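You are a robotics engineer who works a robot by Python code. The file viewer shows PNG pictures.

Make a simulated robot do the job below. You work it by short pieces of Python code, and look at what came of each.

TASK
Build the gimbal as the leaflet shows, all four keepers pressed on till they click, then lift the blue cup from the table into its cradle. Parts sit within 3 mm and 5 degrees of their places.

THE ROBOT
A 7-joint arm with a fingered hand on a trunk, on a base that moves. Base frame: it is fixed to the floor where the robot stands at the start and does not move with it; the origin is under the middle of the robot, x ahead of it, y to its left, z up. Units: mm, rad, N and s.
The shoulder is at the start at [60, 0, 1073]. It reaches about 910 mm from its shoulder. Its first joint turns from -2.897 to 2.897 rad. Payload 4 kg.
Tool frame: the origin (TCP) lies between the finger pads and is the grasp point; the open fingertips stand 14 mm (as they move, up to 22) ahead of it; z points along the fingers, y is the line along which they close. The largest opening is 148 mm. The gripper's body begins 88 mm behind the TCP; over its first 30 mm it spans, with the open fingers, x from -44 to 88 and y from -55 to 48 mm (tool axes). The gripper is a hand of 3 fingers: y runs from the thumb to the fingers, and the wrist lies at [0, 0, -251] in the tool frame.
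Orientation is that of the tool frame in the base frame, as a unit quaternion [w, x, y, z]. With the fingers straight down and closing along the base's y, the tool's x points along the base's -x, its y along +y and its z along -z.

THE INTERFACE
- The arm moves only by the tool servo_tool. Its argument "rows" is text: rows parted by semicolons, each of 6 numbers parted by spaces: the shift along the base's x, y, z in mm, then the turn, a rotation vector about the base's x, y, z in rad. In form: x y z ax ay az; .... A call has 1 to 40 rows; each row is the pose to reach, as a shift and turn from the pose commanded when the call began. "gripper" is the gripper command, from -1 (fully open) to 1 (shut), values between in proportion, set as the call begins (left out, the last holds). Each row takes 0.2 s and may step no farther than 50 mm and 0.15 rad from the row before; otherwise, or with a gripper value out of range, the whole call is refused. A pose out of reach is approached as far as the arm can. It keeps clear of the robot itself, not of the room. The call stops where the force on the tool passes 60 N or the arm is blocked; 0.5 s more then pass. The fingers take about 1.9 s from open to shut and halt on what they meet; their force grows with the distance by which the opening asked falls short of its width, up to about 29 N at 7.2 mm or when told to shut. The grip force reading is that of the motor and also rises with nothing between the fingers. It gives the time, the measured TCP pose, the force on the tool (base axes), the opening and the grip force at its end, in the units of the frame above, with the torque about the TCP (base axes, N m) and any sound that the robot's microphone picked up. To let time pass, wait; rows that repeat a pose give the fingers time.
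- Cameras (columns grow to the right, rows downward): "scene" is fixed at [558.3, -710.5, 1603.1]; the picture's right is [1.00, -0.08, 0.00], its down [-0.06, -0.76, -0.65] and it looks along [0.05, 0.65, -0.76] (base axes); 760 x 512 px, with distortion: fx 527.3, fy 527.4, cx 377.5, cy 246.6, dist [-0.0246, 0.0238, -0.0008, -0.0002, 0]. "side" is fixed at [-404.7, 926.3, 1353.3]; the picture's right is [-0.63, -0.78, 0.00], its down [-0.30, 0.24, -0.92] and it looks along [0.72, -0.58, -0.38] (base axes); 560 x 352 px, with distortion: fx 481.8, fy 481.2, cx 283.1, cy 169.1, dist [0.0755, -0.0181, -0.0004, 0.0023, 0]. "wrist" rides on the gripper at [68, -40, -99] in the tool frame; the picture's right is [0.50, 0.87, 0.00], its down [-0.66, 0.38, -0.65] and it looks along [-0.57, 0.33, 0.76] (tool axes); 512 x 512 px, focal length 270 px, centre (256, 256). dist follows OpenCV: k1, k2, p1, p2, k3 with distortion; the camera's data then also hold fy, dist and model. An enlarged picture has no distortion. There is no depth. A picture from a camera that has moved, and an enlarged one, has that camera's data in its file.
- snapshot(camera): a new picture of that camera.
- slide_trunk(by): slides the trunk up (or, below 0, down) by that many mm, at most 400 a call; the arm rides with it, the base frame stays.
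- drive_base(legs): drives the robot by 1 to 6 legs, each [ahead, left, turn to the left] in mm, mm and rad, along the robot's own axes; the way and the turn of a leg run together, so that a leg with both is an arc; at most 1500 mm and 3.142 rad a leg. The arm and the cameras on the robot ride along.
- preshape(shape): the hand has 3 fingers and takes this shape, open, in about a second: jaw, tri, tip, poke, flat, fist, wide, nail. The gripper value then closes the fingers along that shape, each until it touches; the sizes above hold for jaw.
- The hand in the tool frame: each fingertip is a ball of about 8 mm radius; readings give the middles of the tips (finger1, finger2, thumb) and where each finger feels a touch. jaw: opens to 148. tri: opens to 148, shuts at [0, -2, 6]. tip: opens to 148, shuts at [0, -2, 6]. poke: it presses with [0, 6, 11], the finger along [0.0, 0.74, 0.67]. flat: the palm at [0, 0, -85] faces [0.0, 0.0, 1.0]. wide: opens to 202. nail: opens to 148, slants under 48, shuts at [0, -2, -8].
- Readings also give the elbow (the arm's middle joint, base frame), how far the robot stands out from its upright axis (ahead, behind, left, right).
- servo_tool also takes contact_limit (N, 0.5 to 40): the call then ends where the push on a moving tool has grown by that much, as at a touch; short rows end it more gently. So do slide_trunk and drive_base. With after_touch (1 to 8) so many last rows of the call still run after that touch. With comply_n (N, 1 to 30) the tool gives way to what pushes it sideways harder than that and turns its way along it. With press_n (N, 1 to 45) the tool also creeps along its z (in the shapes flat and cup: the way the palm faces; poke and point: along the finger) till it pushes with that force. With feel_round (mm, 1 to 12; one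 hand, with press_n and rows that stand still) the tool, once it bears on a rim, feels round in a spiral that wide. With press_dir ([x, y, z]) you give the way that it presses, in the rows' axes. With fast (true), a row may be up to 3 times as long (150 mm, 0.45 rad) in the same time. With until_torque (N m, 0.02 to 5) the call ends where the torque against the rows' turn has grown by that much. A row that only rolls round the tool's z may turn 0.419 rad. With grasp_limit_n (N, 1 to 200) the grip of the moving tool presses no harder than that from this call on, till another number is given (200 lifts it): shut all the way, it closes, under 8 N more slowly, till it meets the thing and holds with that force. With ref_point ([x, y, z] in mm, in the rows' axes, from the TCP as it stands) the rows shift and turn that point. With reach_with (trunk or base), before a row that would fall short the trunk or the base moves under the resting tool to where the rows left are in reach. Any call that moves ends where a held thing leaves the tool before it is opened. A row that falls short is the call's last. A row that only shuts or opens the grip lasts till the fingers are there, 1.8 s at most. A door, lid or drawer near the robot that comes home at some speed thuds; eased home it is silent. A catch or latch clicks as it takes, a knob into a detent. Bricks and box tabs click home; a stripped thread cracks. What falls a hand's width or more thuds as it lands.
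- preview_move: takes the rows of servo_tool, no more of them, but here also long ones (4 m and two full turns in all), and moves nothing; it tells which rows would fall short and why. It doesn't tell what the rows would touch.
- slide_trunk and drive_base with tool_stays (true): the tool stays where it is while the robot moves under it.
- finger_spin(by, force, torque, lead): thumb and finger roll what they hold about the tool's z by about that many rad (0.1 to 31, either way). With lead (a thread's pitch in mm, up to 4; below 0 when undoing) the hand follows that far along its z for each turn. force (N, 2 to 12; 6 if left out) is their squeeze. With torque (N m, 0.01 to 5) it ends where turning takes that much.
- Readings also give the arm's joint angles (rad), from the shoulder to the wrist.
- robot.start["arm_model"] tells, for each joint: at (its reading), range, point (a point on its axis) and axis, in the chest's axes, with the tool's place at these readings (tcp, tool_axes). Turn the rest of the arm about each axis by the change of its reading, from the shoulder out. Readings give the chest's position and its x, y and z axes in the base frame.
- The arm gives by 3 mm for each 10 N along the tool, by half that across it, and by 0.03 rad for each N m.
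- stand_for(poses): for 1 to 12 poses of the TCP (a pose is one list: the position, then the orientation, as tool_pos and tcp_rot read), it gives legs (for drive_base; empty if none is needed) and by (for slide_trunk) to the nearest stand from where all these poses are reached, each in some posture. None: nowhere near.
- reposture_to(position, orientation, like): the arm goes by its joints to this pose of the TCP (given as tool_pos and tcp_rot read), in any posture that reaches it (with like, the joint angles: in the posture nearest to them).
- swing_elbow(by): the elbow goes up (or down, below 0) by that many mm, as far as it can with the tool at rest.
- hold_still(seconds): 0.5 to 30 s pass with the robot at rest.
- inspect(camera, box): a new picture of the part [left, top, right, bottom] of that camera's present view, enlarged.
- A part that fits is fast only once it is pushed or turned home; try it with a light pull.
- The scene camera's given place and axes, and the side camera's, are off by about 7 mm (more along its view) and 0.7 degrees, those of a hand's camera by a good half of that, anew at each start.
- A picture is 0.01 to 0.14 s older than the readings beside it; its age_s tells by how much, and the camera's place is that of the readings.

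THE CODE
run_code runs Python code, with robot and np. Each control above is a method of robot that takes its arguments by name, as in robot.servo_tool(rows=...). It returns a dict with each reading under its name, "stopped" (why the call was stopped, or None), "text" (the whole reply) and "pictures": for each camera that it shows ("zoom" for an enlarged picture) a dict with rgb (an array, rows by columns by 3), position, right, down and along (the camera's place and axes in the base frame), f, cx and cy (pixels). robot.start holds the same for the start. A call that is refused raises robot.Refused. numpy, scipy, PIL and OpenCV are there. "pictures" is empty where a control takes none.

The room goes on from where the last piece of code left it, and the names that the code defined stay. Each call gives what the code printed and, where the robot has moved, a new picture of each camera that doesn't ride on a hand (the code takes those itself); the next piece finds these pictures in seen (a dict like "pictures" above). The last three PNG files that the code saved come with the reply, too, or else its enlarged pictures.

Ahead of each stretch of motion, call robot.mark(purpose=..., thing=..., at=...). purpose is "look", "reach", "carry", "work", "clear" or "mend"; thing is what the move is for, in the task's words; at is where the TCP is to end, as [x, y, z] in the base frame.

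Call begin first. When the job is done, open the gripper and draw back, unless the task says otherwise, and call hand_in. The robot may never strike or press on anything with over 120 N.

Request:
begin()

```text
The code runs in /workdir/runs/start0.
t: 0.0
tool_pos: [322.3, -140.3, 1035.9]
tcp_rot: [0.001, 0.0, 1.0, 0.0]
contact_force: [-0.1, 0.0, 0.1]
moment: [0.0, 0.05, 0.04]
finger_gap: 148.1
finger_force: 0.1
shape: jaw
fingertips: [[70.7, 40.8, 5.4], [-70.2, 40.7, 7.1], [0.1, -82.8, 5.3]]
joint angles: [0.429, -0.119, -0.059, 2.196, -0.009, 1.065, -2.054]
elbow: [57.1, -2.2, 1413.8]
trunk travel left (down, up): [-508.0, 82.0]
robot x, y, heading: [-1.1, 1.3, -0.004]
stands out: [404.0, 285.0, 328.0, 261.0]
chest position: [-0.3, -0.0, 1073.0]
chest axes: [[1.0, 0.0, 0.0], [0.0, 1.0, 0.0], [0.0, 0.0, 1.0]]
at 0 s; pictures: scene, side
```

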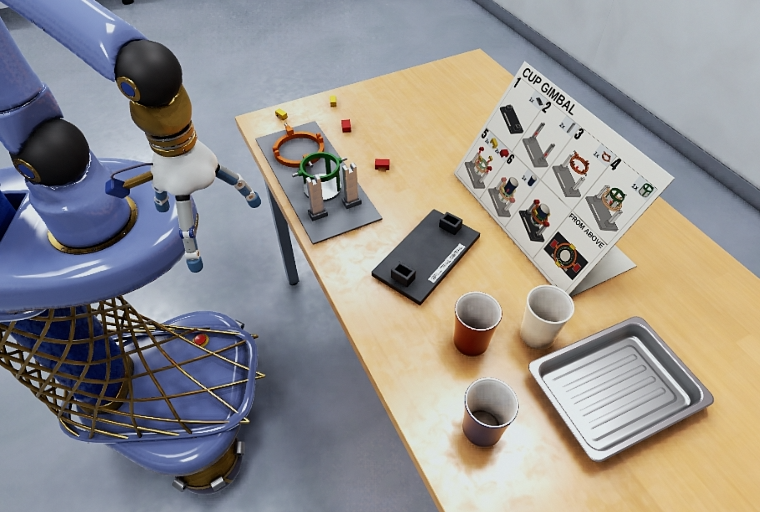

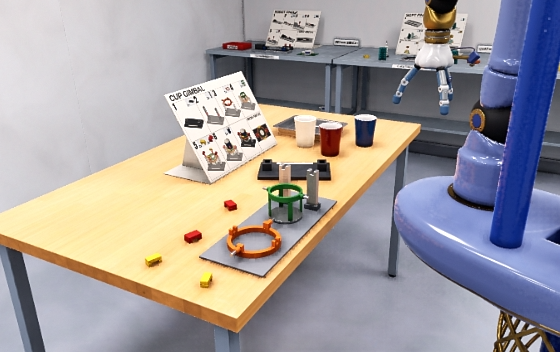

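```python
from PIL import Image
import cv2, os
print(os.getcwd())
print(robot.start.keys())
print(robot.start['arm_model'])
def save(p,name):
    Image.fromarray(np.asarray(p['rgb']).astype(np.uint8)).save(name)
def zoom(cam,box,name):
    r=robot.inspect(camera=cam,box=box)
    p=r['pictures']['zoom']
    save(p,name)
    return p
for k,p in robot.start['pictures'].items():
    print(k,{a:b for a,b in p.items() if a!='rgb'})
z1=zoom('scene',[450,55,680,295],'z1.png')
z2=zoom('scene',[245,85,405,250],'z2.png')
z3=zoom('side',[130,150,350,300],'z3.png')
print({a:b for a,b in z1.items() if a!='rgb'}, z1['rgb'].shape)
```

```text
/workdir/runs/start0
dict_keys(['stopped', 'text', 't', 'tool_pos', 'tcp_rot', 'contact_force', 'moment', 'finger_gap', 'finger_force', 'shape', 'fingertips', 'joint angles', 'elbow', 'trunk travel left (down, up)', 'robot x, y, heading', 'stands out', 'chest position', 'chest axes', 'pictures', 'arm_model'])
{'at': [0.42918, -0.11868, -0.05864, 2.19597, -0.00803, 1.06413, -2.0546], 'range': [[-2.86234, 2.86234], [-1.46608, 2.05949], [-2.56563, 2.56563], [0.03491, 2.56563], [-2.86234, 2.86234], [-2.00713, 2.00713], [-3.00197, 3.00197]], 'point': [[60.0, 0.0, -161.7], [60.0, 0.0, 0.2], [49.1, 4.9, 100.5], [55.8, -0.5, 338.7], [151.4, -51.1, 320.4], [321.7, -140.5, 213.7], [321.7, -140.5, 143.7]], 'axis': [[0.0, 0.0, -1.0], [0.4162, 0.9093, 0.0], [-0.1077, 0.0492, 0.993], [0.4684, 0.8835, 0.007], [0.7741, -0.4066, -0.4852], [0.465, 0.8853, 0.0], [0.0, 0.0, -1.0]], 'slides': [False, False, False, False, False, False, False], 'tcp': [321.7, -140.5, -36.9], 'tool_axes': [[-1.0, -0.0001, 0.0], [-0.0001, 1.0, 0.0], [0.0, 0.0, -1.0]]}
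scene {'position': array([ 558.3, -710.5, 1603.1]), 'right': array([ 0.9971, -0.0754,  0.    ]), 'down': array([-0.0574, -0.759 , -0.6486]), 'along': array([ 0.0489,  0.6468, -0.7611]), 'f': 527.3, 'cx': 377.5, 'cy': 246.6, 'fy': 527.4, 'dist': array([-0.0246,  0.0238, -0.0008, -0.0002,  0.    ]), 'model': 'radial', 'age_s': 0.021}
wrist {'position': array([ 252.9, -179.2, 1134.6]), 'right': array([-5.001e-01,  8.660e-01,  2.000e-04]), 'down': array([0.6548, 0.3779, 0.6545]), 'along': array([ 0.5667,  0.3275, -0.756 ]), 'f': 270.1, 'cx': 256.0, 'cy': 256.0, 'age_s': 0.017}
side {'position': array([-404.7,  926.3, 1353.3]), 'right': array([-0.6278, -0.7784,  0.    ]), 'down': array([-0.2966,  0.2392, -0.9246]), 'along': array([ 0.7197, -0.5804, -0.381 ]), 'f': 481.8, 'cx': 283.1, 'cy': 169.1, 'fy': 481.2, 'dist': array([ 0.0755, -0.0181, -0.0004,  0.0023,  0.    ]), 'model': 'radial', 'age_s': 0.021}
{'position': array([ 558.3, -710.5, 1603.1]), 'right': array([ 0.9971, -0.0754,  0.    ]), 'down': array([-0.0574, -0.759 , -0.6486]), 'along': array([ 0.0489,  0.6468, -0.7611]), 'f': 1116.3, 'cx': -19.0, 'cy': 407.4, 'age_s': 0.021} (511, 760, 3)
at 0 s; pictures: z1.png, z2.png, z3.png
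```

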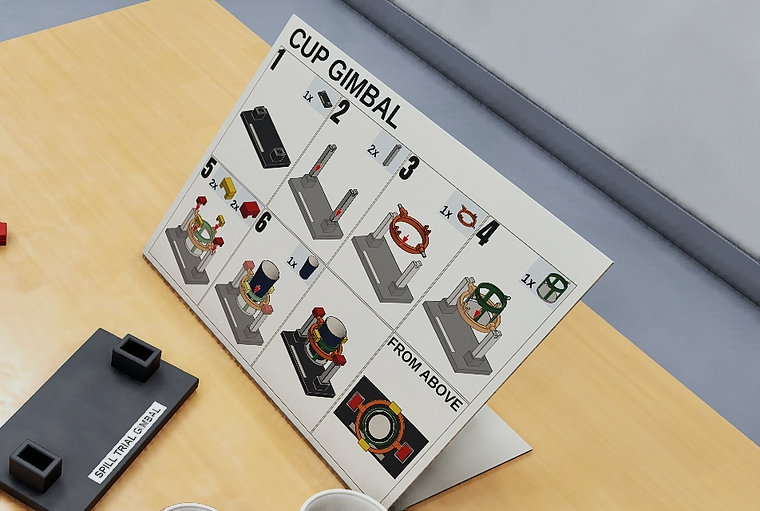

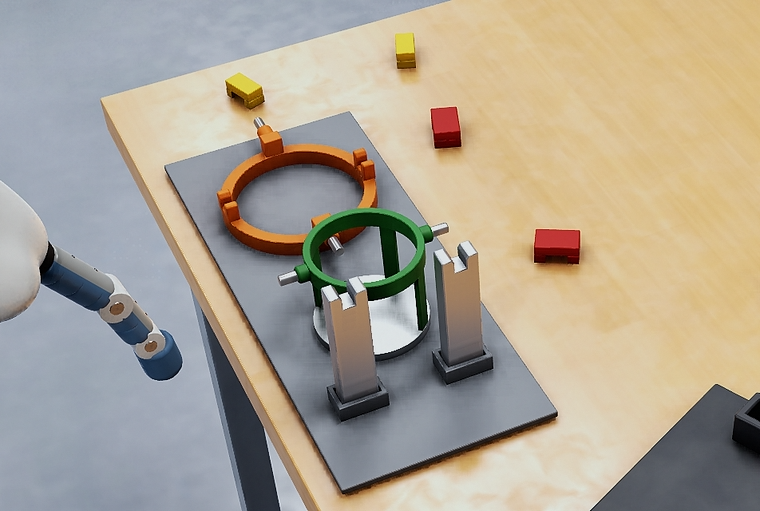

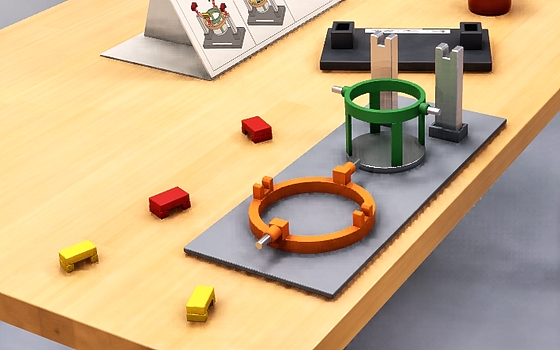

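```python
za=zoom('scene',[490,85,600,185],'z1.png')
zb=zoom('scene',[555,140,665,240],'z2.png')
zc=zoom('scene',[460,125,555,225],'z3.png')
```

```text
at 0 s; pictures: z1.png, z2.png, z3.png
```

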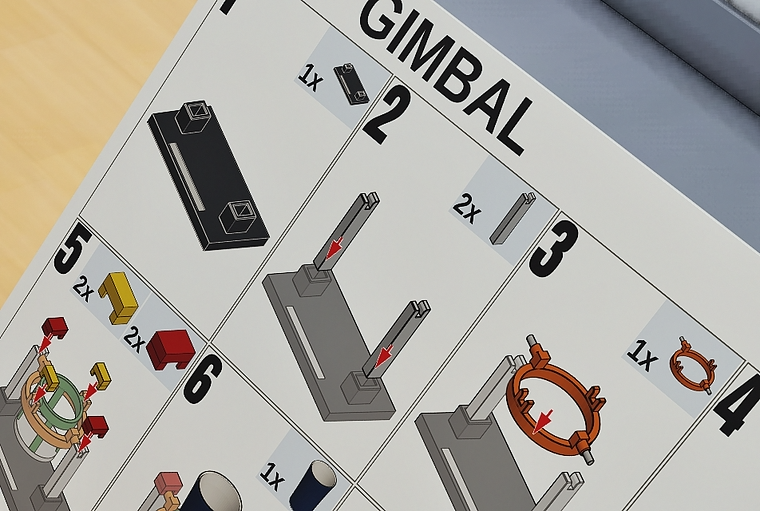

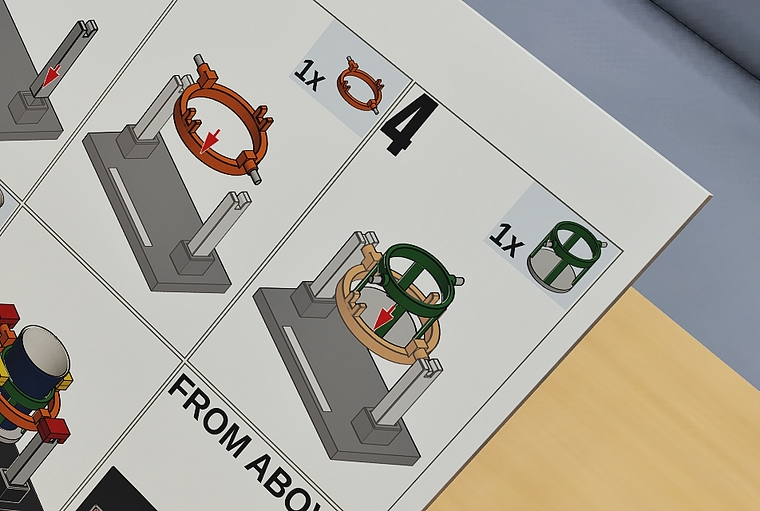

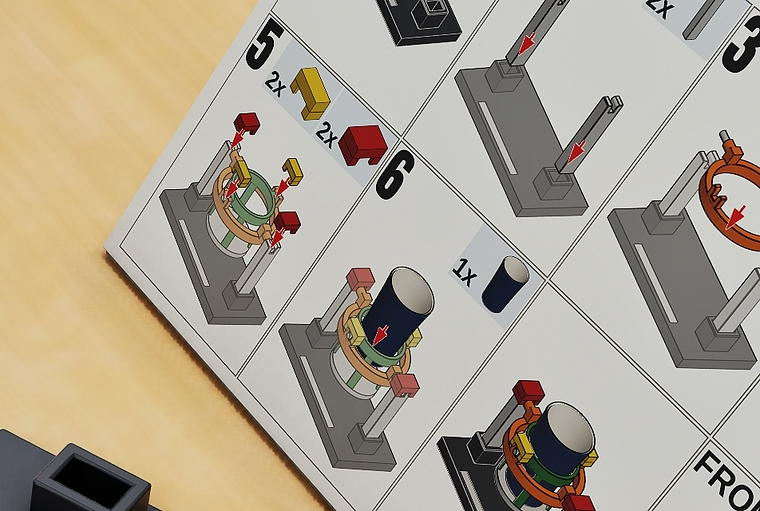

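```python
za=zoom('scene',[505,190,615,290],'z1.png')
zb=zoom('side',[160,70,290,180],'z2.png')
zc=zoom('scene',[365,200,490,310],'z3.png')
```

```text
at 0 s; pictures: z1.png, z2.png, z3.png
```

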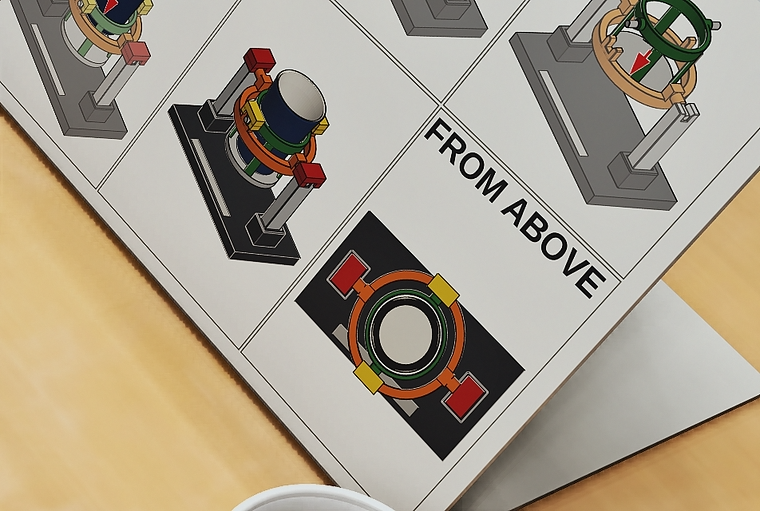

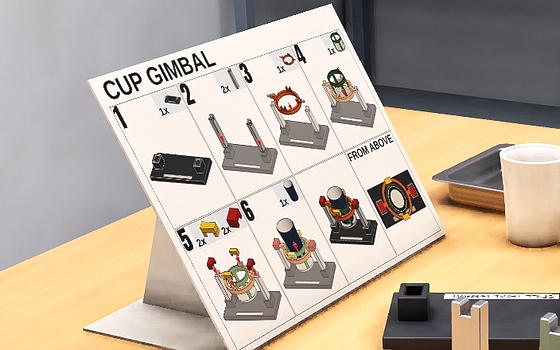

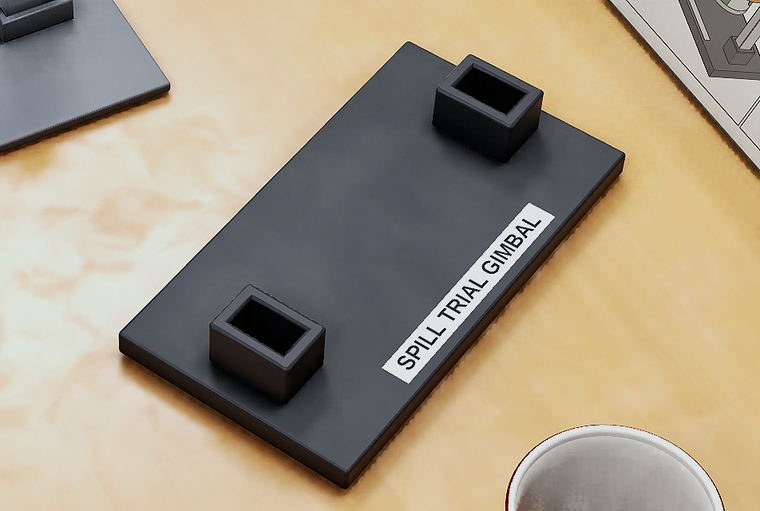

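```python
za=zoom('scene',[285,150,385,225],'z1.png')
zb=zoom('scene',[260,105,360,180],'z2.png')
zc=zoom('scene',[310,90,410,180],'z3.png')
for z in (za,zb,zc): print({a:b for a,b in z.items() if a in('f','cx','cy')}, z['rgb'].shape)
```

```text
{'f': 3590.1, 'cx': 669.7, 'cy': 657.9} (511, 760, 3)
{'f': 3578.1, 'cx': 838.6, 'cy': 962.4} (511, 760, 3)
{'f': 2985.1, 'cx': 479.3, 'cy': 887.6} (511, 760, 3)
at 0 s; pictures: z1.png, z2.png, z3.png
```

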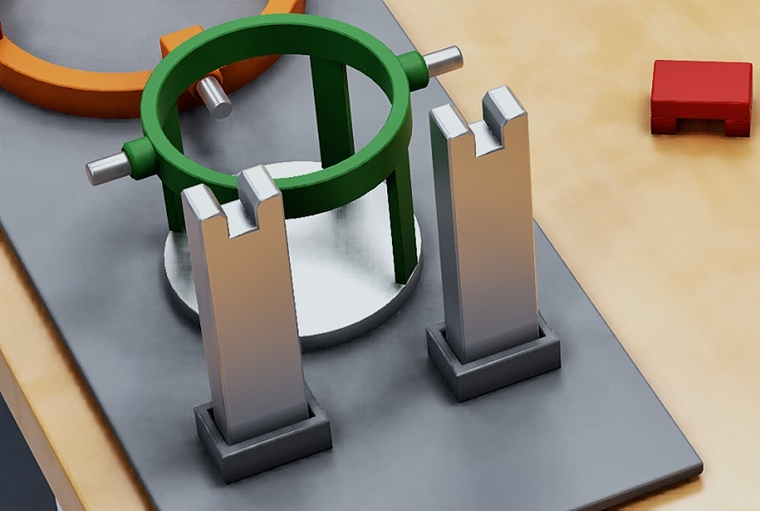

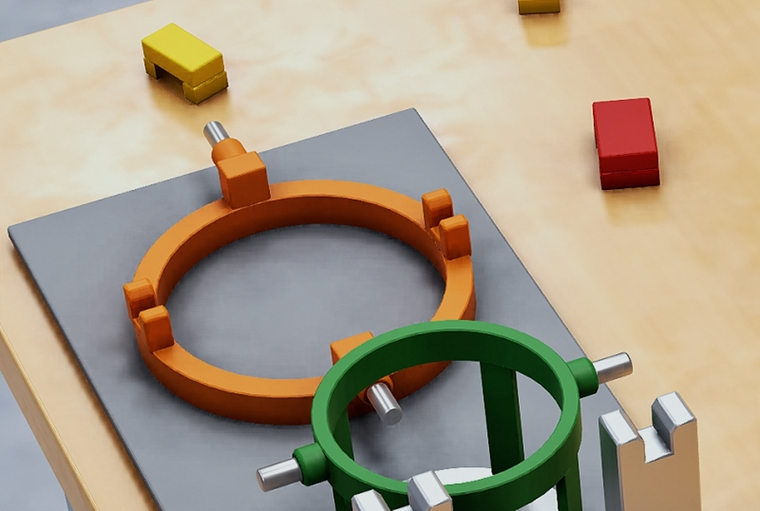

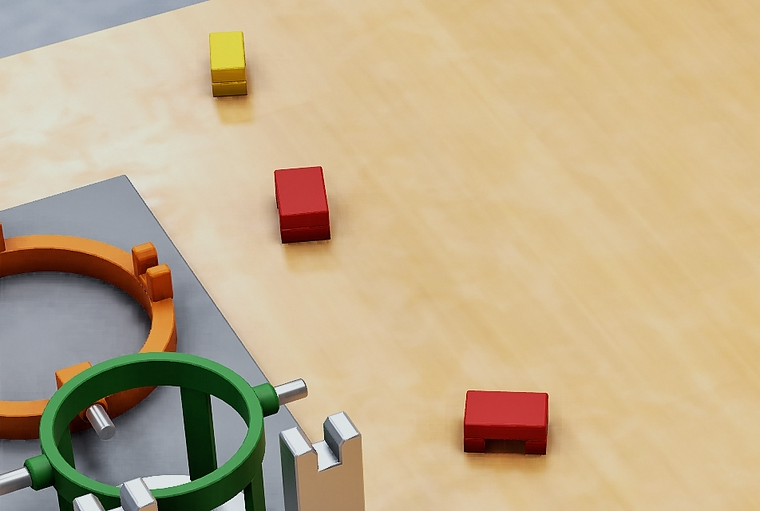

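```python
sa=zoom('side',[250,155,340,225],'z1.png')
sb=zoom('side',[205,205,300,275],'z2.png')
sc=zoom('side',[135,225,230,295],'z3.png')
for z in (sa,sb,sc): print({a:b for a,b in z.items() if a in('f','cx','cy')}, z['rgb'].shape)
```

```text
{'f': 2407.4, 'cx': 220.6, 'cy': 70.3} (350, 560, 3)
{'f': 2415.9, 'cx': 433.1, 'cy': -180.1} (350, 560, 3)
{'f': 2415.9, 'cx': 781.8, 'cy': -279.0} (350, 560, 3)
at 0 s; pictures: z1.png, z2.png, z3.png
```

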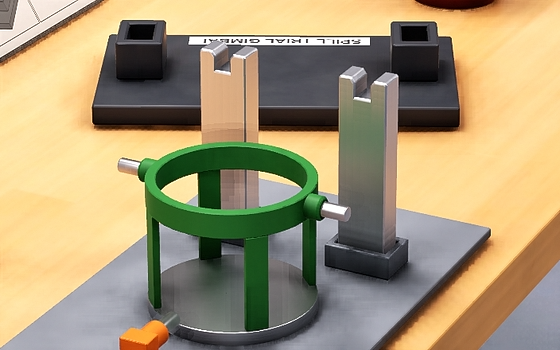

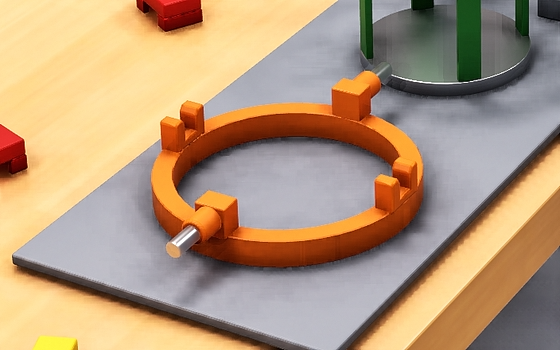

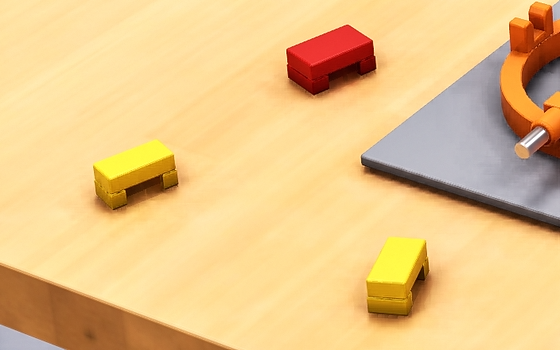

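```python
r=robot.snapshot(camera='wrist'); w0=r['pictures']['wrist']; save(w0,'z1.png')
print(r['text'])
print({a:b for a,b in w0.items() if a!='rgb'})
zcup=zoom('scene',[440,275,590,455],'z2.png')
scup=zoom('side',[285,100,385,165],'z3.png')
for z in (zcup,scup): print({a:b for a,b in z.items() if a in('f','cx','cy')}, z['rgb'].shape)
```

```text
taken
{'position': array([ 252.9, -179.2, 1134.6]), 'right': array([-5.001e-01,  8.660e-01,  2.000e-04]), 'down': array([0.6548, 0.3779, 0.6545]), 'along': array([ 0.5667,  0.3275, -0.756 ]), 'f': 270.1, 'cx': 256.0, 'cy': 256.0, 'age_s': 0.017}
{'f': 1485.0, 'cx': -9.3, 'cy': -80.1} (511, 760, 3)
{'f': 2594.6, 'cx': 1.8, 'cy': 371.8} (350, 560, 3)
at 0 s; pictures: z1.png, z2.png, z3.png
```

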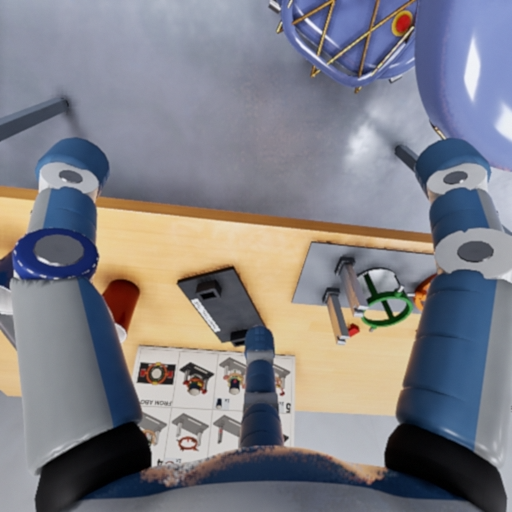

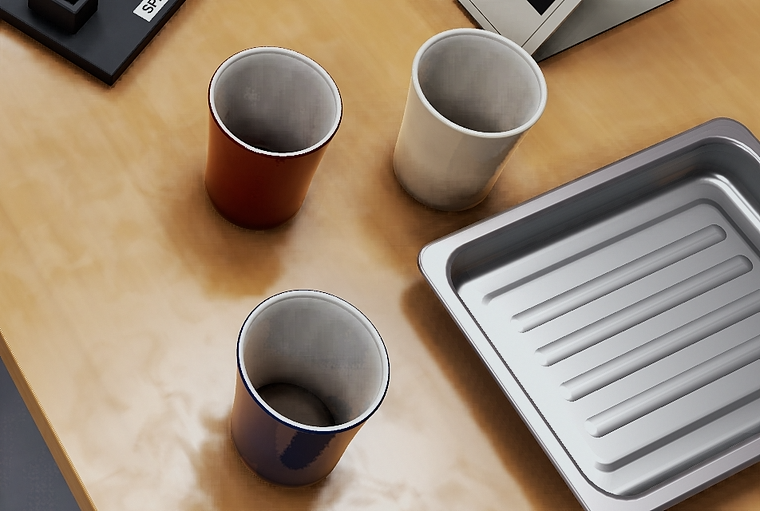

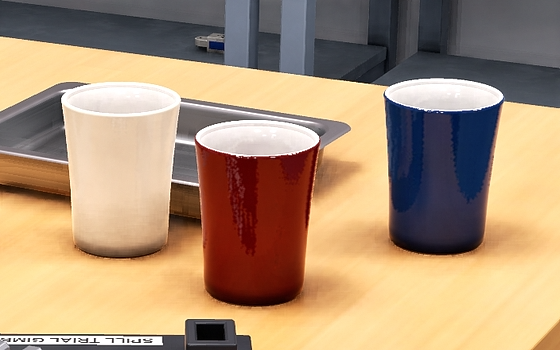

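```python
from scipy.spatial.transform import Rotation as Rot
from scipy.optimize import least_squares
np.set_printoptions(precision=2,suppress=True,linewidth=160)
def camR(p): return np.array([p['right'],p['down'],p['along']],float)
def ray(p,u,v):
    fy=p.get('fy',p['f'])
    x=(u-p['cx'])/p['f']; y=(v-p['cy'])/fy
    if p.get('dist') is not None:
        K=np.eye(3)
        x,y=cv2.undistortPoints(np.array([[[x,y]]],float),K,np.array(p['dist'],float))[0,0]
    d=camR(p).T@np.array([x,y,1.]); return np.array(p['position'],float),d/np.linalg.norm(d)
def proj(p,X):
    X=np.atleast_2d(np.array(X,float)); c=(X-np.array(p['position']))@camR(p).T
    x=c[:,0]/c[:,2]; y=c[:,1]/c[:,2]
    if p.get('dist') is not None:
        k1,k2,p1,p2,k3=p['dist']; r2=x*x+y*y; k=1+k1*r2+k2*r2*r2+k3*r2**3
        x,y=x*k+2*p1*x*y+p2*(r2+2*x*x), y*k+p1*(r2+2*y*y)+2*p2*x*y
    return np.stack([x*p['f']+p['cx'],y*p.get('fy',p['f'])+p['cy']],1)
def tri(obs):
    A=np.zeros((3,3));b=np.zeros(3);rs=[]
    for p,u,v in obs:
        o,d=ray(p,u,v);M=np.eye(3)-np.outer(d,d);A+=M;b+=M@o;rs.append((o,M))
    X=np.linalg.solve(A,b);return X,[round(float(np.linalg.norm(M@(X-o))),1) for o,M in rs]
def onz(p,u,v,z):
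    o,d=ray(p,u,v);return o+d*(z-o[2])/d[2]
S=robot.start['pictures']['scene'];D=robot.start['pictures']['side']
pts={'mat_near_corner':[(zb,9,229),(sb,350,352)],
 'mat_far_corner':[(zb,414,108),(sb,13,254)],
 'matfar_r':[(S,382,217)],
 'ringpinA':[(zb,211,126),(sb,174,250)],
 'ringpinB':[(zb,393,416),(sb,386,70)],
 'gpin1':[(zb,262,480),(sa,346,214)],
 'gpin2':[(zb,629,362),(sa,121,164)],
 'y1':[(zb,182,52),(sc,397,260)],
 'y2':[(zc,227,50),(sc,134,159)],
 'r1':[(zc,301,189),(sc,330,44)],
 'tablecorner':[(S,235,117),(D,238,319)],
 'bluecup':[(zcup,313,359),(scup,444,95)],
 'redcup':[(zcup,275,101),(scup,257,138)],
 'whitecup':[(zcup,479,83),(scup,121,99)],
}
for k,o in pts.items():
    if len(o)>1: print(k,*tri(o))
st=robot.start
R0=Rot.from_quat(np.roll(st['tcp_rot'],-1)).as_matrix()
ft=np.array(st['fingertips'])@R0.T+st['tool_pos']
print(ft,proj(S,ft),proj(D,ft),proj(w0,ft))
```

```text
mat_near_corner [317.29 402.89 740.94] [11.1, 11.1]
mat_far_corner [475.24 475.01 738.86] [6.0, 6.0]
ringpinA [399.08 435.18 763.21] [6.9, 6.9]
ringpinB [469.71 259.29 765.41] [6.7, 6.7]
gpin1 [432.15 175.14 813.79] [6.3, 6.3]
gpin2 [555.03 226.74 813.  ] [5.1, 5.1]
y1 [383.06 509.95 745.76] [5.9, 5.9]
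y2 [526.71 563.39 746.34] [5.3, 5.3]
r1 [558.72 443.87 749.28] [5.5, 5.5]
tablecorner [251.05 521.46 727.72] [9.9, 9.9]
bluecup [ 750.9  -392.51  850.05] [4.2, 4.2]
redcup [ 764.54 -228.18  847.85] [3.6, 3.6]
whitecup [ 892.67 -222.95  845.87] [2.9, 2.9]
[[ 251.61  -99.5  1030.36]
 [ 392.51  -99.6  1028.94]
 [ 322.21 -223.1  1030.6 ]] [[150.94 198.44]
 [242.43 194.32]
 [183.95 257.17]] [[441.21 111.33]
 [395.   100.92]
 [445.89  97.86]] [[436.56 155.01]
 [254.67 332.4 ]
 [ 66.32 153.53]]
at 0 s; pictures: none, as the robot has not moved
```

```python
wa=zoom('wrist',[170,255,275,360],'z1.png')
wb=zoom('wrist',[285,235,405,355],'z2.png')
zbase=zoom('scene',[365,200,490,310],'z4.png')
sbase=zoom('side',[250,140,340,200],'z3.png')
for z in (wa,wb,zbase,sbase): print({a:b for a,b in z.items() if a in('f','cx','cy')}, z['rgb'].shape)
save(wa,'z1.png');save(wb,'z2.png');save(sbase,'z3.png')
```

```text
{'f': 1316.9, 'cx': 419.4, 'cy': 4.9} (512, 512, 3)
{'f': 1152.3, 'cx': -123.7, 'cy': 89.6} (512, 512, 3)
{'f': 2445.4, 'cx': 147.6, 'cy': 216.2} (511, 760, 3)
{'f': 2809.6, 'cx': 210.8, 'cy': 169.6} (350, 560, 3)
at 0 s; pictures: z1.png, z2.png, z3.png
```

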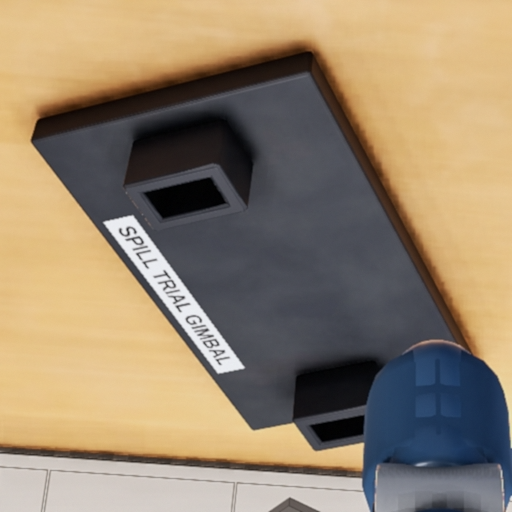

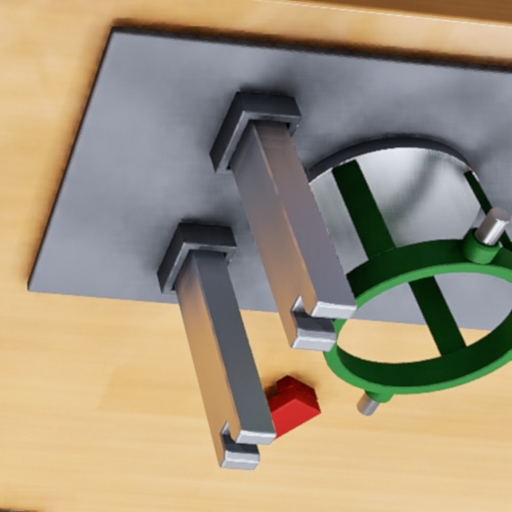

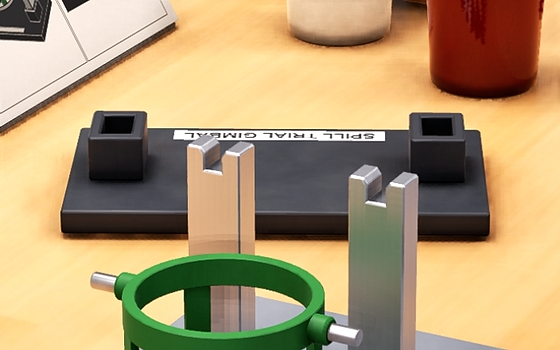

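```python
from PIL import ImageDraw
zpost=za if abs(za['f']-3590.1)<1 else None
print(za['f'],zb['f'],zc['f'],sa['f'],sb['f'],sc['f'])
def tag(p,c): p['cam']=c; return p
for p in (S,za,zb,zc,zcup,zbase): tag(p,'scene')
for p in (D,sa,sb,sc,scup,sbase): tag(p,'side')
for p in (w0,wa,wb): tag(p,'wrist')
OBS={
'bA':[(zbase,408,41),(sbase,61,211)],
'bB':[(zbase,625,155),(wa,253,430),(sbase,80,128)],
'bC':[(zbase,347,475),(wa,32,140),(sbase,480,130)],
'bD':[(zbase,119,335),(wa,311,70),(sbase,489,213)],
'L1':[(zbase,530,203),(wa,245,368),(sbase,173,139)],
'L2':[(zbase,555,217),(wa,218,374),(sbase,175,130)],
'L3':[(zbase,409,383),(wa,103,222),(sbase,384,131)],
'L4':[(zbase,382,367),(wa,132,215),(sbase,385,141)],
's1a':[(zbase,226,322),(wa,212,177)],
's1b':[(zbase,285,357),(wa,143,192)],
's1c':[(zbase,310,329),(wa,162,219)],
's1d':[(zbase,252,296),(wa,229,204)],
'm1':[(zb,414,108),(sb,13,254)],
'm3':[(za,703,465),(wb,28,289)],
'm4':[(z2,343,489),(wb,113,30),(sa,490,228)],
'm2':[(zb,9,229),(z3,333,296)],
'ringpinA':[(zb,211,126),(sb,174,250)],
'ringpinB':[(zb,393,416),(sb,386,70)],
'gpin1':[(za,90,174),(sa,346,214),(wb,499,214),(sbase,357,339)],
'gpin2':[(za,460,57),(sa,121,164),(wb,366,410),(sbase,94,280)],
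'y1':[(zb,182,52),(sc,397,260)],
'y2':[(zc,227,50),(sc,134,159)],
'r1':[(zc,301,189),(sc,330,44)],
'bluecup':[(zcup,313,359),(scup,444,95)],
'redcup':[(zcup,275,101),(scup,257,138)],
'whitecup':[(zcup,479,83),(scup,121,99)],
'p1a':[(za,201,203),(wb,334,311),(sbase,403,179)],
'p1b':[(za,261,184),(wb,314,345),(sbase,364,172)],
'p2a':[(za,450,121),(wb,256,440),(sbase,239,148)],
'p2b':[(za,507,103),(wb,240,465),(sbase,202,143)],
}
tag(z2,'scene');tag(z3,'side')
def corr(p,dx):
    q=dict(p); Rc=camR(p)
    Rn=Rot.from_rotvec(dx[3:]).as_matrix()@Rc
    q['right'],q['down'],q['along']=Rn
    q['position']=np.array(p['position'])+Rc.T@dx[:3]
    return q
CAL={'scene':np.zeros(6),'side':np.zeros(6),'wrist':np.zeros(6)}
def C(p): return corr(p,CAL[p['cam']])
def BA(OBS,extra=None):
    names=list(OBS)
    X0=np.array([tri([(C(p),u,v) for p,u,v in OBS[n]])[0] for n in names])
    cams=['scene','side','wrist']
    sig={'scene':[5,5,9,.009,.009,.009],'side':[5,5,9,.009,.009,.009],'wrist':[3,3,4,.005,.005,.005]}
    def res(x,verbose=False):
        cal={c:x[6*i:6*i+6] for i,c in enumerate(cams)}
        X=x[18:].reshape(-1,3); r=[]
        cache={}
        for n,Xn in zip(names,X):
            for p,u,v in OBS[n]:
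                if id(p) not in cache: cache[id(p)]=corr(p,cal[p['cam']])
                e=proj(cache[id(p)],Xn)[0]-[u,v]; r+=list(e/1.5)
                if verbose and np.abs(e).max()>2.5: print(n,p['cam'],e)
        for c in cams: r+=list(cal[c]/sig[c])
        if extra: r+=list(extra(dict(zip(names,X)),cal))
        return np.array(r)
    x0=np.concatenate([CAL[c] for c in cams]+[X0.ravel()])
    s=least_squares(res,x0,loss='soft_l1',x_scale='jac'); res(s.x,True)
    for i,c in enumerate(cams): CAL[c]=s.x[6*i:6*i+6]; print(c,CAL[c][:3],np.degrees(CAL[c][3:]))
    return dict(zip(names,s.x[18:].reshape(-1,3)))
def ex(P,cal):
    r=[]
    for g in (['bA','bB','bC','bD','L1','L2','L3','L4'],['m1','m2','m3','m4'],['bluecup','redcup','whitecup'],['p1a','p1b','p2a','p2b']):
        z=np.array([P[k][2] for k in g]); r+=list((z-z.mean())/0.4)
    return r
P=BA(OBS,ex)
for k,v in P.items(): print(k,v)
```

```text
3590.1 3578.1 2985.1 2407.4 2415.9 2415.9
scene [ -2.17 -11.4   -5.03] [-0.19  0.69  0.24]
side [-1.25 -1.21  0.67] [-0.04  0.44 -0.65]
wrist [-1.21 -1.74  2.2 ] [-0.14  0.17  0.03]
bA [732.44 129.03 761.95]
bB [823.97  48.17 761.7 ]
bC [ 672.42 -122.92  761.8 ]
bD [580.75 -42.1  761.89]
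L1 [774.33  20.51 762.11]
L2 [784.54  11.08 762.23]
L3 [705.16 -78.63 762.25]
L4 [694.48 -69.46 762.19]
s1a [626.65 -59.35 788.56]
s1b [650.16 -78.68 786.92]
s1c [662.1  -65.35 787.01]
s1d [638.91 -46.33 788.09]
m1 [458.56 491.79 753.85]
m3 [614.81 115.52 753.57]
m4 [459.41  50.55 753.69]
m2 [303.34 426.35 753.58]
ringpinA [382.84 452.7  777.68]
ringpinB [455.77 278.71 776.61]
gpin1 [418.71 195.31 822.47]
gpin2 [541.31 246.41 822.78]
y1 [366.   526.08 761.86]
y2 [508.73 578.57 763.11]
r1 [542.29 460.91 763.89]
bluecup [ 747.26 -374.58  850.66]
redcup [ 758.33 -208.86  850.73]
whitecup [ 886.45 -203.91  850.58]
p1a [460.89 130.53 866.24]
p1b [479.19 138.14 866.23]
p2a [538.45 163.12 866.3 ]
p2b [556.58 170.72 866.07]
at 0 s; pictures: none, as the robot has not moved
```

```python
from scipy.ndimage import map_coordinates, gaussian_filter
def Rz(a): c,s=np.cos(a),np.sin(a); return np.array([[c,-s,0],[s,c,0],[0,0,1.]])
def boxE(lo,hi):
    # edges with the normals of their two faces
    lo=np.array(lo,float);hi=np.array(hi,float);E=[]
    for ax in range(3):
        a,b=[i for i in range(3) if i!=ax]
        for sa_ in (0,1):
            for sb_ in (0,1):
                p=np.zeros(3);p[a]=(lo,hi)[sa_][a];p[b]=(lo,hi)[sb_][b]
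                q=p.copy();p[ax]=lo[ax];q[ax]=hi[ax]
                n1=np.zeros(3);n1[a]=2*sa_-1;n2=np.zeros(3);n2[b]=2*sb_-1
                E.append((p,q,n1,n2))
    return E
def rectE(hx,hy,z,c=(0,0)):
    v=[np.array([c[0]+sx*hx,c[1]+sy*hy,z]) for sx,sy in((-1,-1),(1,-1),(1,1),(-1,1))]
    up=np.array([0,0,1.])
    return [(v[i],v[(i+1)%4],up,up) for i in range(4)]
def circE(r,z,n=48,side=0,c=(0,0)):
    E=[];up=np.array([0,0,1.])
    for i in range(n):
        a,b=2*np.pi*i/n,2*np.pi*(i+1)/n;m=(a+b)/2
        nn=np.array([np.cos(m),np.sin(m),0])*side if side else up
        E.append((np.array([c[0]+r*np.cos(a),c[1]+r*np.sin(a),z]),np.array([c[0]+r*np.cos(b),c[1]+r*np.sin(b),z]),nn,nn))
    return E
def xf(E,R,t): t=np.array(t,float); return [(R@p+t,R@q+t,R@a,R@b) for p,q,a,b in E]
def vis(p,e):
    v=np.array(p['position'])-(e[0]+e[1])/2
    return v@e[2]>0 or v@e[3]>0
def view(p,E=(),pts=(),box=None,s=1,name='z1.png',grid=0,cal=True,gain=1):
    q=C(p) if cal else p
    rgb=np.asarray(p['rgb']).astype(float)
    if gain!=1: rgb=255*(rgb/255)**(1/gain)
    im=Image.fromarray(rgb.astype(np.uint8))
    if box is None: box=(0,0,im.width,im.height)
    im=im.crop(box).resize((int((box[2]-box[0])*s),int((box[3]-box[1])*s)),Image.BICUBIC)
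    d=ImageDraw.Draw(im)
    T=lambda uv:((uv[0]+.5-box[0])*s-.5,(uv[1]+.5-box[1])*s-.5)
    for e in E:
        if vis(q,e):
            uv=proj(q,[e[0],e[1]]);d.line([T(uv[0]),T(uv[1])],fill=(0,255,255),width=1)
    for X in pts:
        u,v=T(proj(q,X)[0]);d.line([u-4,v,u+4,v],fill=(255,0,255));d.line([u,v-4,u,v+4],fill=(255,0,255))
    if grid:
        for u in range((box[0]//grid+1)*grid,box[2],grid):
            x=T((u,0))[0];d.line([x,0,x,6],fill=(255,255,0));d.text((x+2,6),str(u),fill=(255,255,0))
        for v in range((box[1]//grid+1)*grid,box[3],grid):
            y=T((0,v))[1];d.line([0,y,6,y],fill=(255,255,0));d.text((8,y-4),str(v),fill=(255,255,0))
    if name: im.save(name)
    return im
def mosaic(ims,name,cols=2):
    w=max(i.width for i in ims);h=max(i.height for i in ims);rows=(len(ims)+cols-1)//cols
    M=Image.new('RGB',(w*cols,h*rows))
    for k,i in enumerate(ims): M.paste(i,((k%cols)*w,(k//cols)*h))
    M.save(name)
def postE(w=30,t=16,h=112,nw=10,nd=11):
    return boxE([-w/2,-t/2,-h],[w/2,t/2,0])+rectE(nw/2,t/2,-nd)+rectE(nw/2,t/2,0)
p1=(P['p1a']+P['p1b'])/2;p2=(P['p2a']+P['p2b'])/2
aM=np.arctan2(*(p2-p1)[[1,0]]);print(p1,p2,np.degrees(aM))
E=xf(postE(),Rz(aM),p1)+xf(postE(),Rz(aM),p2)
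view(za,E,box=(150,60,600,500),s=2,name='z1.png')
mosaic([view(wb,E,box=(140,80,380,490),s=2,name=None),view(sa,E,box=(180,20,420,300),s=3,name=None)],'z2.png')
bc=(P['bA']+P['bB']+P['bC']+P['bD'])/4;aB=np.arctan2(*((P['bA']+P['bB']-P['bC']-P['bD'])[[1,0]]));print(bc,np.degrees(aB))
def baseE(L=230,W=122,sp=83,ox=15,oy=21.5,ix=9,iy=15.3,h=25):
    E=boxE([-L/2,-W/2,-12],[L/2,W/2,0])
    for s_ in(-1,1): E+=boxE([s_*sp-ox,-oy,0],[s_*sp+ox,oy,h])+rectE(ix,iy,h,(s_*sp,0))
    return E
E=xf(baseE(),Rz(aB),bc)
mosaic([view(zbase,E,box=(100,20,640,500),s=1.5,name=None,gain=1.8),view(wa,E,s=1.5,name=None,gain=1.8)],'z3.png')
```

```text
[470.04 134.33 866.23] [547.51 166.92 866.19] 22.811220394286842
[702.39   3.04 761.83] 48.45640169236884
at 0 s; pictures: z1.png, z2.png, z3.png
```

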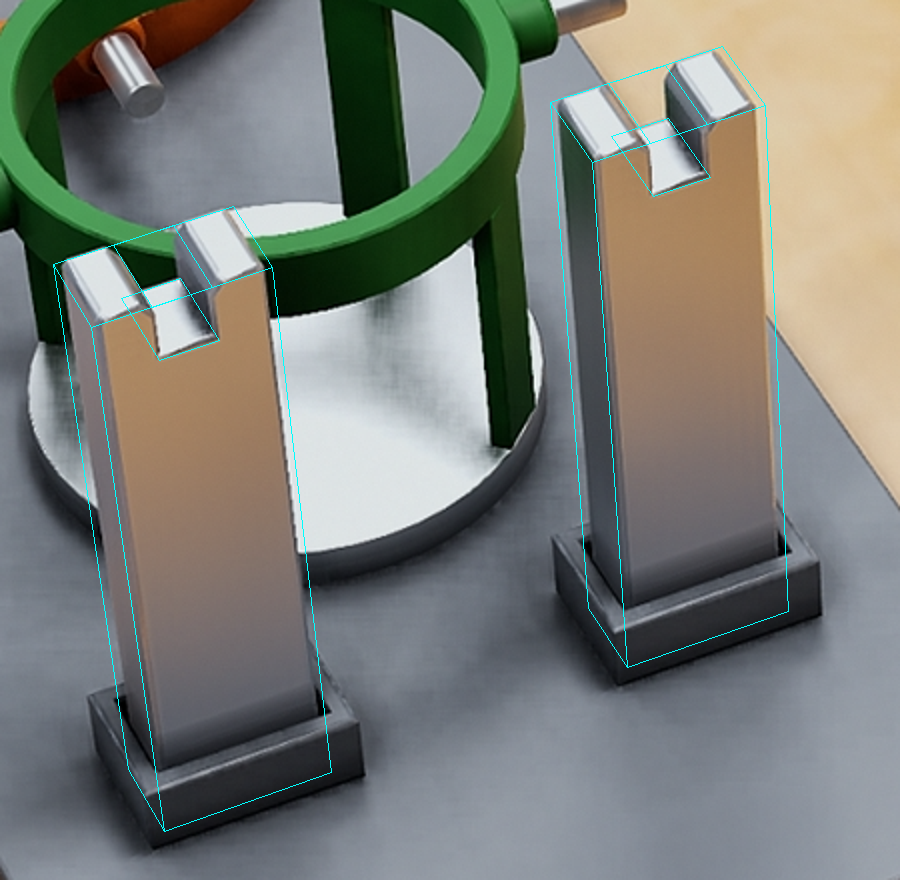

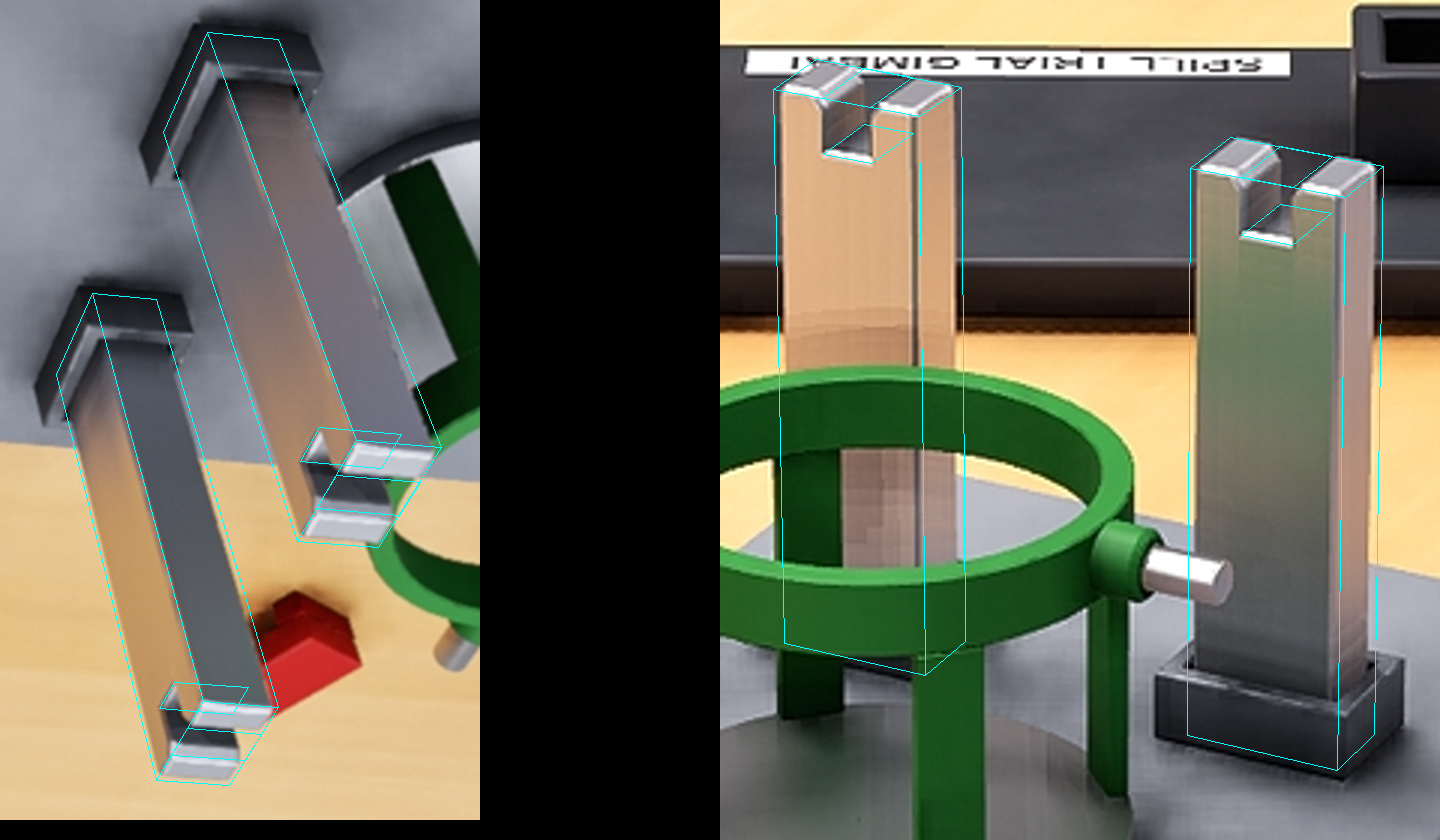

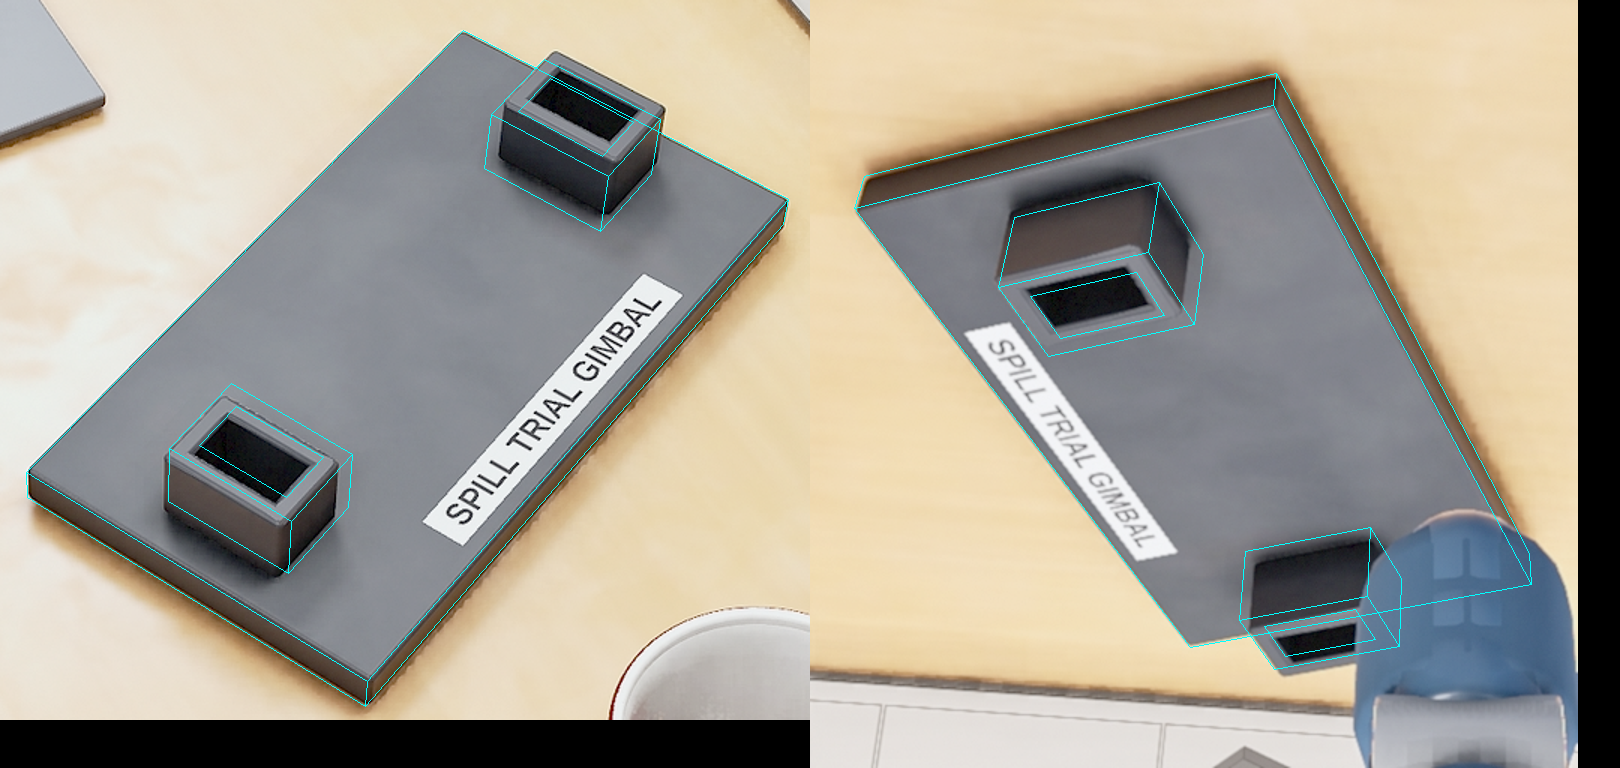

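```python
_G={}
def gimg(p):
    k=id(p['rgb'])
    if k not in _G:
        g=(np.asarray(p['rgb']).astype(float)/255+0.02)**0.6
        _G[k]=(p['rgb'],np.stack([gaussian_filter(g[...,i],0.9) for i in range(3)],-1))
    return _G[k][1]
def occl(o,X,B):
    m=np.zeros(len(X),bool)
    for R,t,lo,hi in B:
        oo=R.T@(o-t);xx=(X-t)@R;d=xx-oo
        with np.errstate(divide='ignore',invalid='ignore'):
            t1=(np.array(lo)+0.4-oo)/d;t2=(np.array(hi)-0.4-oo)/d
        tn=np.nanmax(np.minimum(t1,t2),1);tf=np.nanmin(np.maximum(t1,t2),1)
        m|=(tn<tf)&(tn<1-1.5/np.linalg.norm(d,axis=1))
    return m
def matches(p,q,E,B,rad,step=4,mask=None,thr=0.012):
    g=gimg(p);H,W=g.shape[:2];out=[]
    for i,e in enumerate(E):
        if not vis(q,e): continue
        uv=proj(q,[e[0],e[1]]);L=np.linalg.norm(uv[1]-uv[0])
        if L<1.5 or L>5000: continue
        n=max(1,int(L/step));ts=(np.arange(n)+.5)/n
        if L>20: ts=0.08+0.84*ts
        X=e[0]+ts[:,None]*(e[1]-e[0]);ok=~occl(np.array(q['position']),X,B)
        u=proj(q,X);d=(uv[1]-uv[0])/L;nn=np.array([-d[1],d[0]])
        ss=np.arange(-rad,rad+.01,.5)
        for t_,ui,o_ in zip(ts,u,ok):
            if not o_ or ui[0]<rad+2 or ui[1]<rad+2 or ui[0]>W-rad-3 or ui[1]>H-rad-3: continue
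            if mask is not None and mask(p,ui): continue
            pr=0
            for k in(-1.5,0,1.5):
                c=ui+ss[:,None]*nn+k*d
                pr=pr+np.stack([map_coordinates(g[...,j],[c[:,1],c[:,0]],order=1) for j in range(3)],1)/3
            gr=np.linalg.norm(pr[2:]-pr[:-2],axis=1);w=gr*np.exp(-.5*(ss[1:-1]/rad)**2)
            j=np.argmax(w)
            if gr[j]<thr or j==0 or j==len(gr)-1: continue
            den=gr[j-1]-2*gr[j]+gr[j+1];off=np.clip(.5*(gr[j-1]-gr[j+1])/den,-1,1) if den<0 else 0
            out.append((i,t_,*(ui+(ss[1+j]+.5*off)*nn),*nn))
    return np.array(out).reshape(-1,6)
def fit(model,par,free,pics,rads=(8,5,3,2.5),prior={},mask=None,verbose=True,step=4):
    par=dict(par);par0=dict(par)
    qs=[C(p) for p in pics]
    for rad in rads:
        E,B=model(par);M=[matches(p,q,E,B,rad,mask=mask,step=step) for p,q in zip(pics,qs)]
        def res(x):
            pp=dict(par);pp.update(zip(free,x));E,_=model(pp)
            A=np.array([e[0] for e in E]);Bq=np.array([e[1] for e in E]);r=[]
            for q,m in zip(qs,M):
                if len(m)==0: continue
                i=m[:,0].astype(int);X=A[i]+m[:,1:2]*(Bq[i]-A[i])
                r.append(((proj(q,X)-m[:,2:4])*m[:,4:6]).sum(1))
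            r.append(np.array([(pp[k]-par0[k])/s_ for k,s_ in prior.items()]))
            return np.concatenate(r)
        s=least_squares(res,[par[k] for k in free],loss='cauchy',f_scale=max(0.8,rad/4),x_scale='jac')
        par.update(zip(free,s.x))
    if verbose: print({k:round(float(par[k]),2) for k in free},'n',[len(m) for m in M],'med',round(float(np.median(np.abs(s.fun))),2))
    return par
def pose(p): return Rz(np.radians(p['a']))@Rot.from_euler('xy',[p.get('rx',0),p.get('ry',0)],degrees=True).as_matrix(),np.array([p['x'],p['y'],p['z']])
def mBase(p):
    R,t=pose(p)
    E=boxE([-p['L']/2,-p['W']/2,-12],[p['L']/2,p['W']/2,0]);B=[(R,t,[-p['L']/2,-p['W']/2,-12],[p['L']/2,p['W']/2,0])]
    for s_ in(-1,1):
        lo,hi=[s_*p['sp']-p['ox'],-p['oy'],0],[s_*p['sp']+p['ox'],p['oy'],p['h']]
        E+=boxE(lo,hi)+rectE(p['ix'],p['iy'],p['h'],(s_*p['sp'],0));B.append((R,t,lo,hi))
    return xf(E,R,t),B
base=dict(x=bc[0],y=bc[1],z=bc[2],a=48.46,L=230,W=122,sp=86.5,ox=14.5,oy=21.5,ix=8.5,iy=15.3,h=25)
base=fit(mBase,base,list(base),[zbase,wa,sbase],rads=(5,3,2.5))
def mPost(p):
    R,t=pose(p);w,th,h=p['w'],p['t'],p['h']
    lo,hi=[-w/2,-th/2,-h],[w/2,th/2,0]
    E=[e for e in boxE([-w/2,-th/2,-p.get('hv',95)],[w/2,th/2,-2]) if abs(e[0][2]-e[1][2])>1]
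    E+=rectE(p['nw']/2,th/2,-p['nd'])
    for s_ in(-1,1): E+=[e for e in rectE((w/2-p['nw']/2-3)/2,th/2-.5,0,(s_*(w/2+p['nw']/2+1)/2,0))]
    B=[(R,t,lo,[w/2,th/2,-p['nd']]),(R,t,lo,[-p['nw']/2,th/2,0]),(R,t,[p['nw']/2,-th/2,-h],hi)]
    return xf(E,R,t),B
post1=dict(x=p1[0],y=p1[1],z=p1[2],a=22.8,w=28,t=14.5,h=112,nw=9.5,nd=11);post2=dict(post1,x=p2[0],y=p2[1])
post1=fit(mPost,post1,['x','y','z','a','w','t','nw','nd'],[za,wb,sa,sbase],rads=(4,3,2.5))
post2=fit(mPost,post2,['x','y','z','a','w','t','nw','nd'],[za,wb,sa,sbase],rads=(4,3,2.5))
E=mPost(post1)[0]+mPost(post2)[0]
view(za,E,box=(150,60,600,500),s=2,name='z1.png')
mosaic([view(wb,E,box=(140,80,380,490),s=2,name=None),view(sa,E,box=(180,20,420,300),s=3,name=None)],'z2.png')
E=mBase(base)[0]
mosaic([view(zbase,E,box=(100,20,640,500),s=1.5,name=None,gain=1.8),view(wa,E,s=1.5,name=None,gain=1.8)],'z3.png')
```

```text
{'x': 702.45, 'y': 3.22, 'z': 761.93, 'a': 48.57, 'L': 228.98, 'W': 122.52, 'sp': 88.0, 'ox': 14.55, 'oy': 20.31, 'ix': 8.36, 'iy': 14.3, 'h': 25.57} n [814, 699, 489] med 0.52
{'x': 470.17, 'y': 134.41, 'z': 866.29, 'a': 22.35, 'w': 27.8, 't': 14.86, 'nw': 8.23, 'nd': 10.24} n [187, 173, 140, 159] med 0.46
{'x': 547.29, 'y': 166.51, 'z': 866.91, 'a': 21.53, 'w': 27.44, 't': 14.88, 'nw': 8.87, 'nd': 11.02} n [213, 173, 115, 130] med 0.48
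at 0 s; pictures: z1.png, z2.png, z3.png
```

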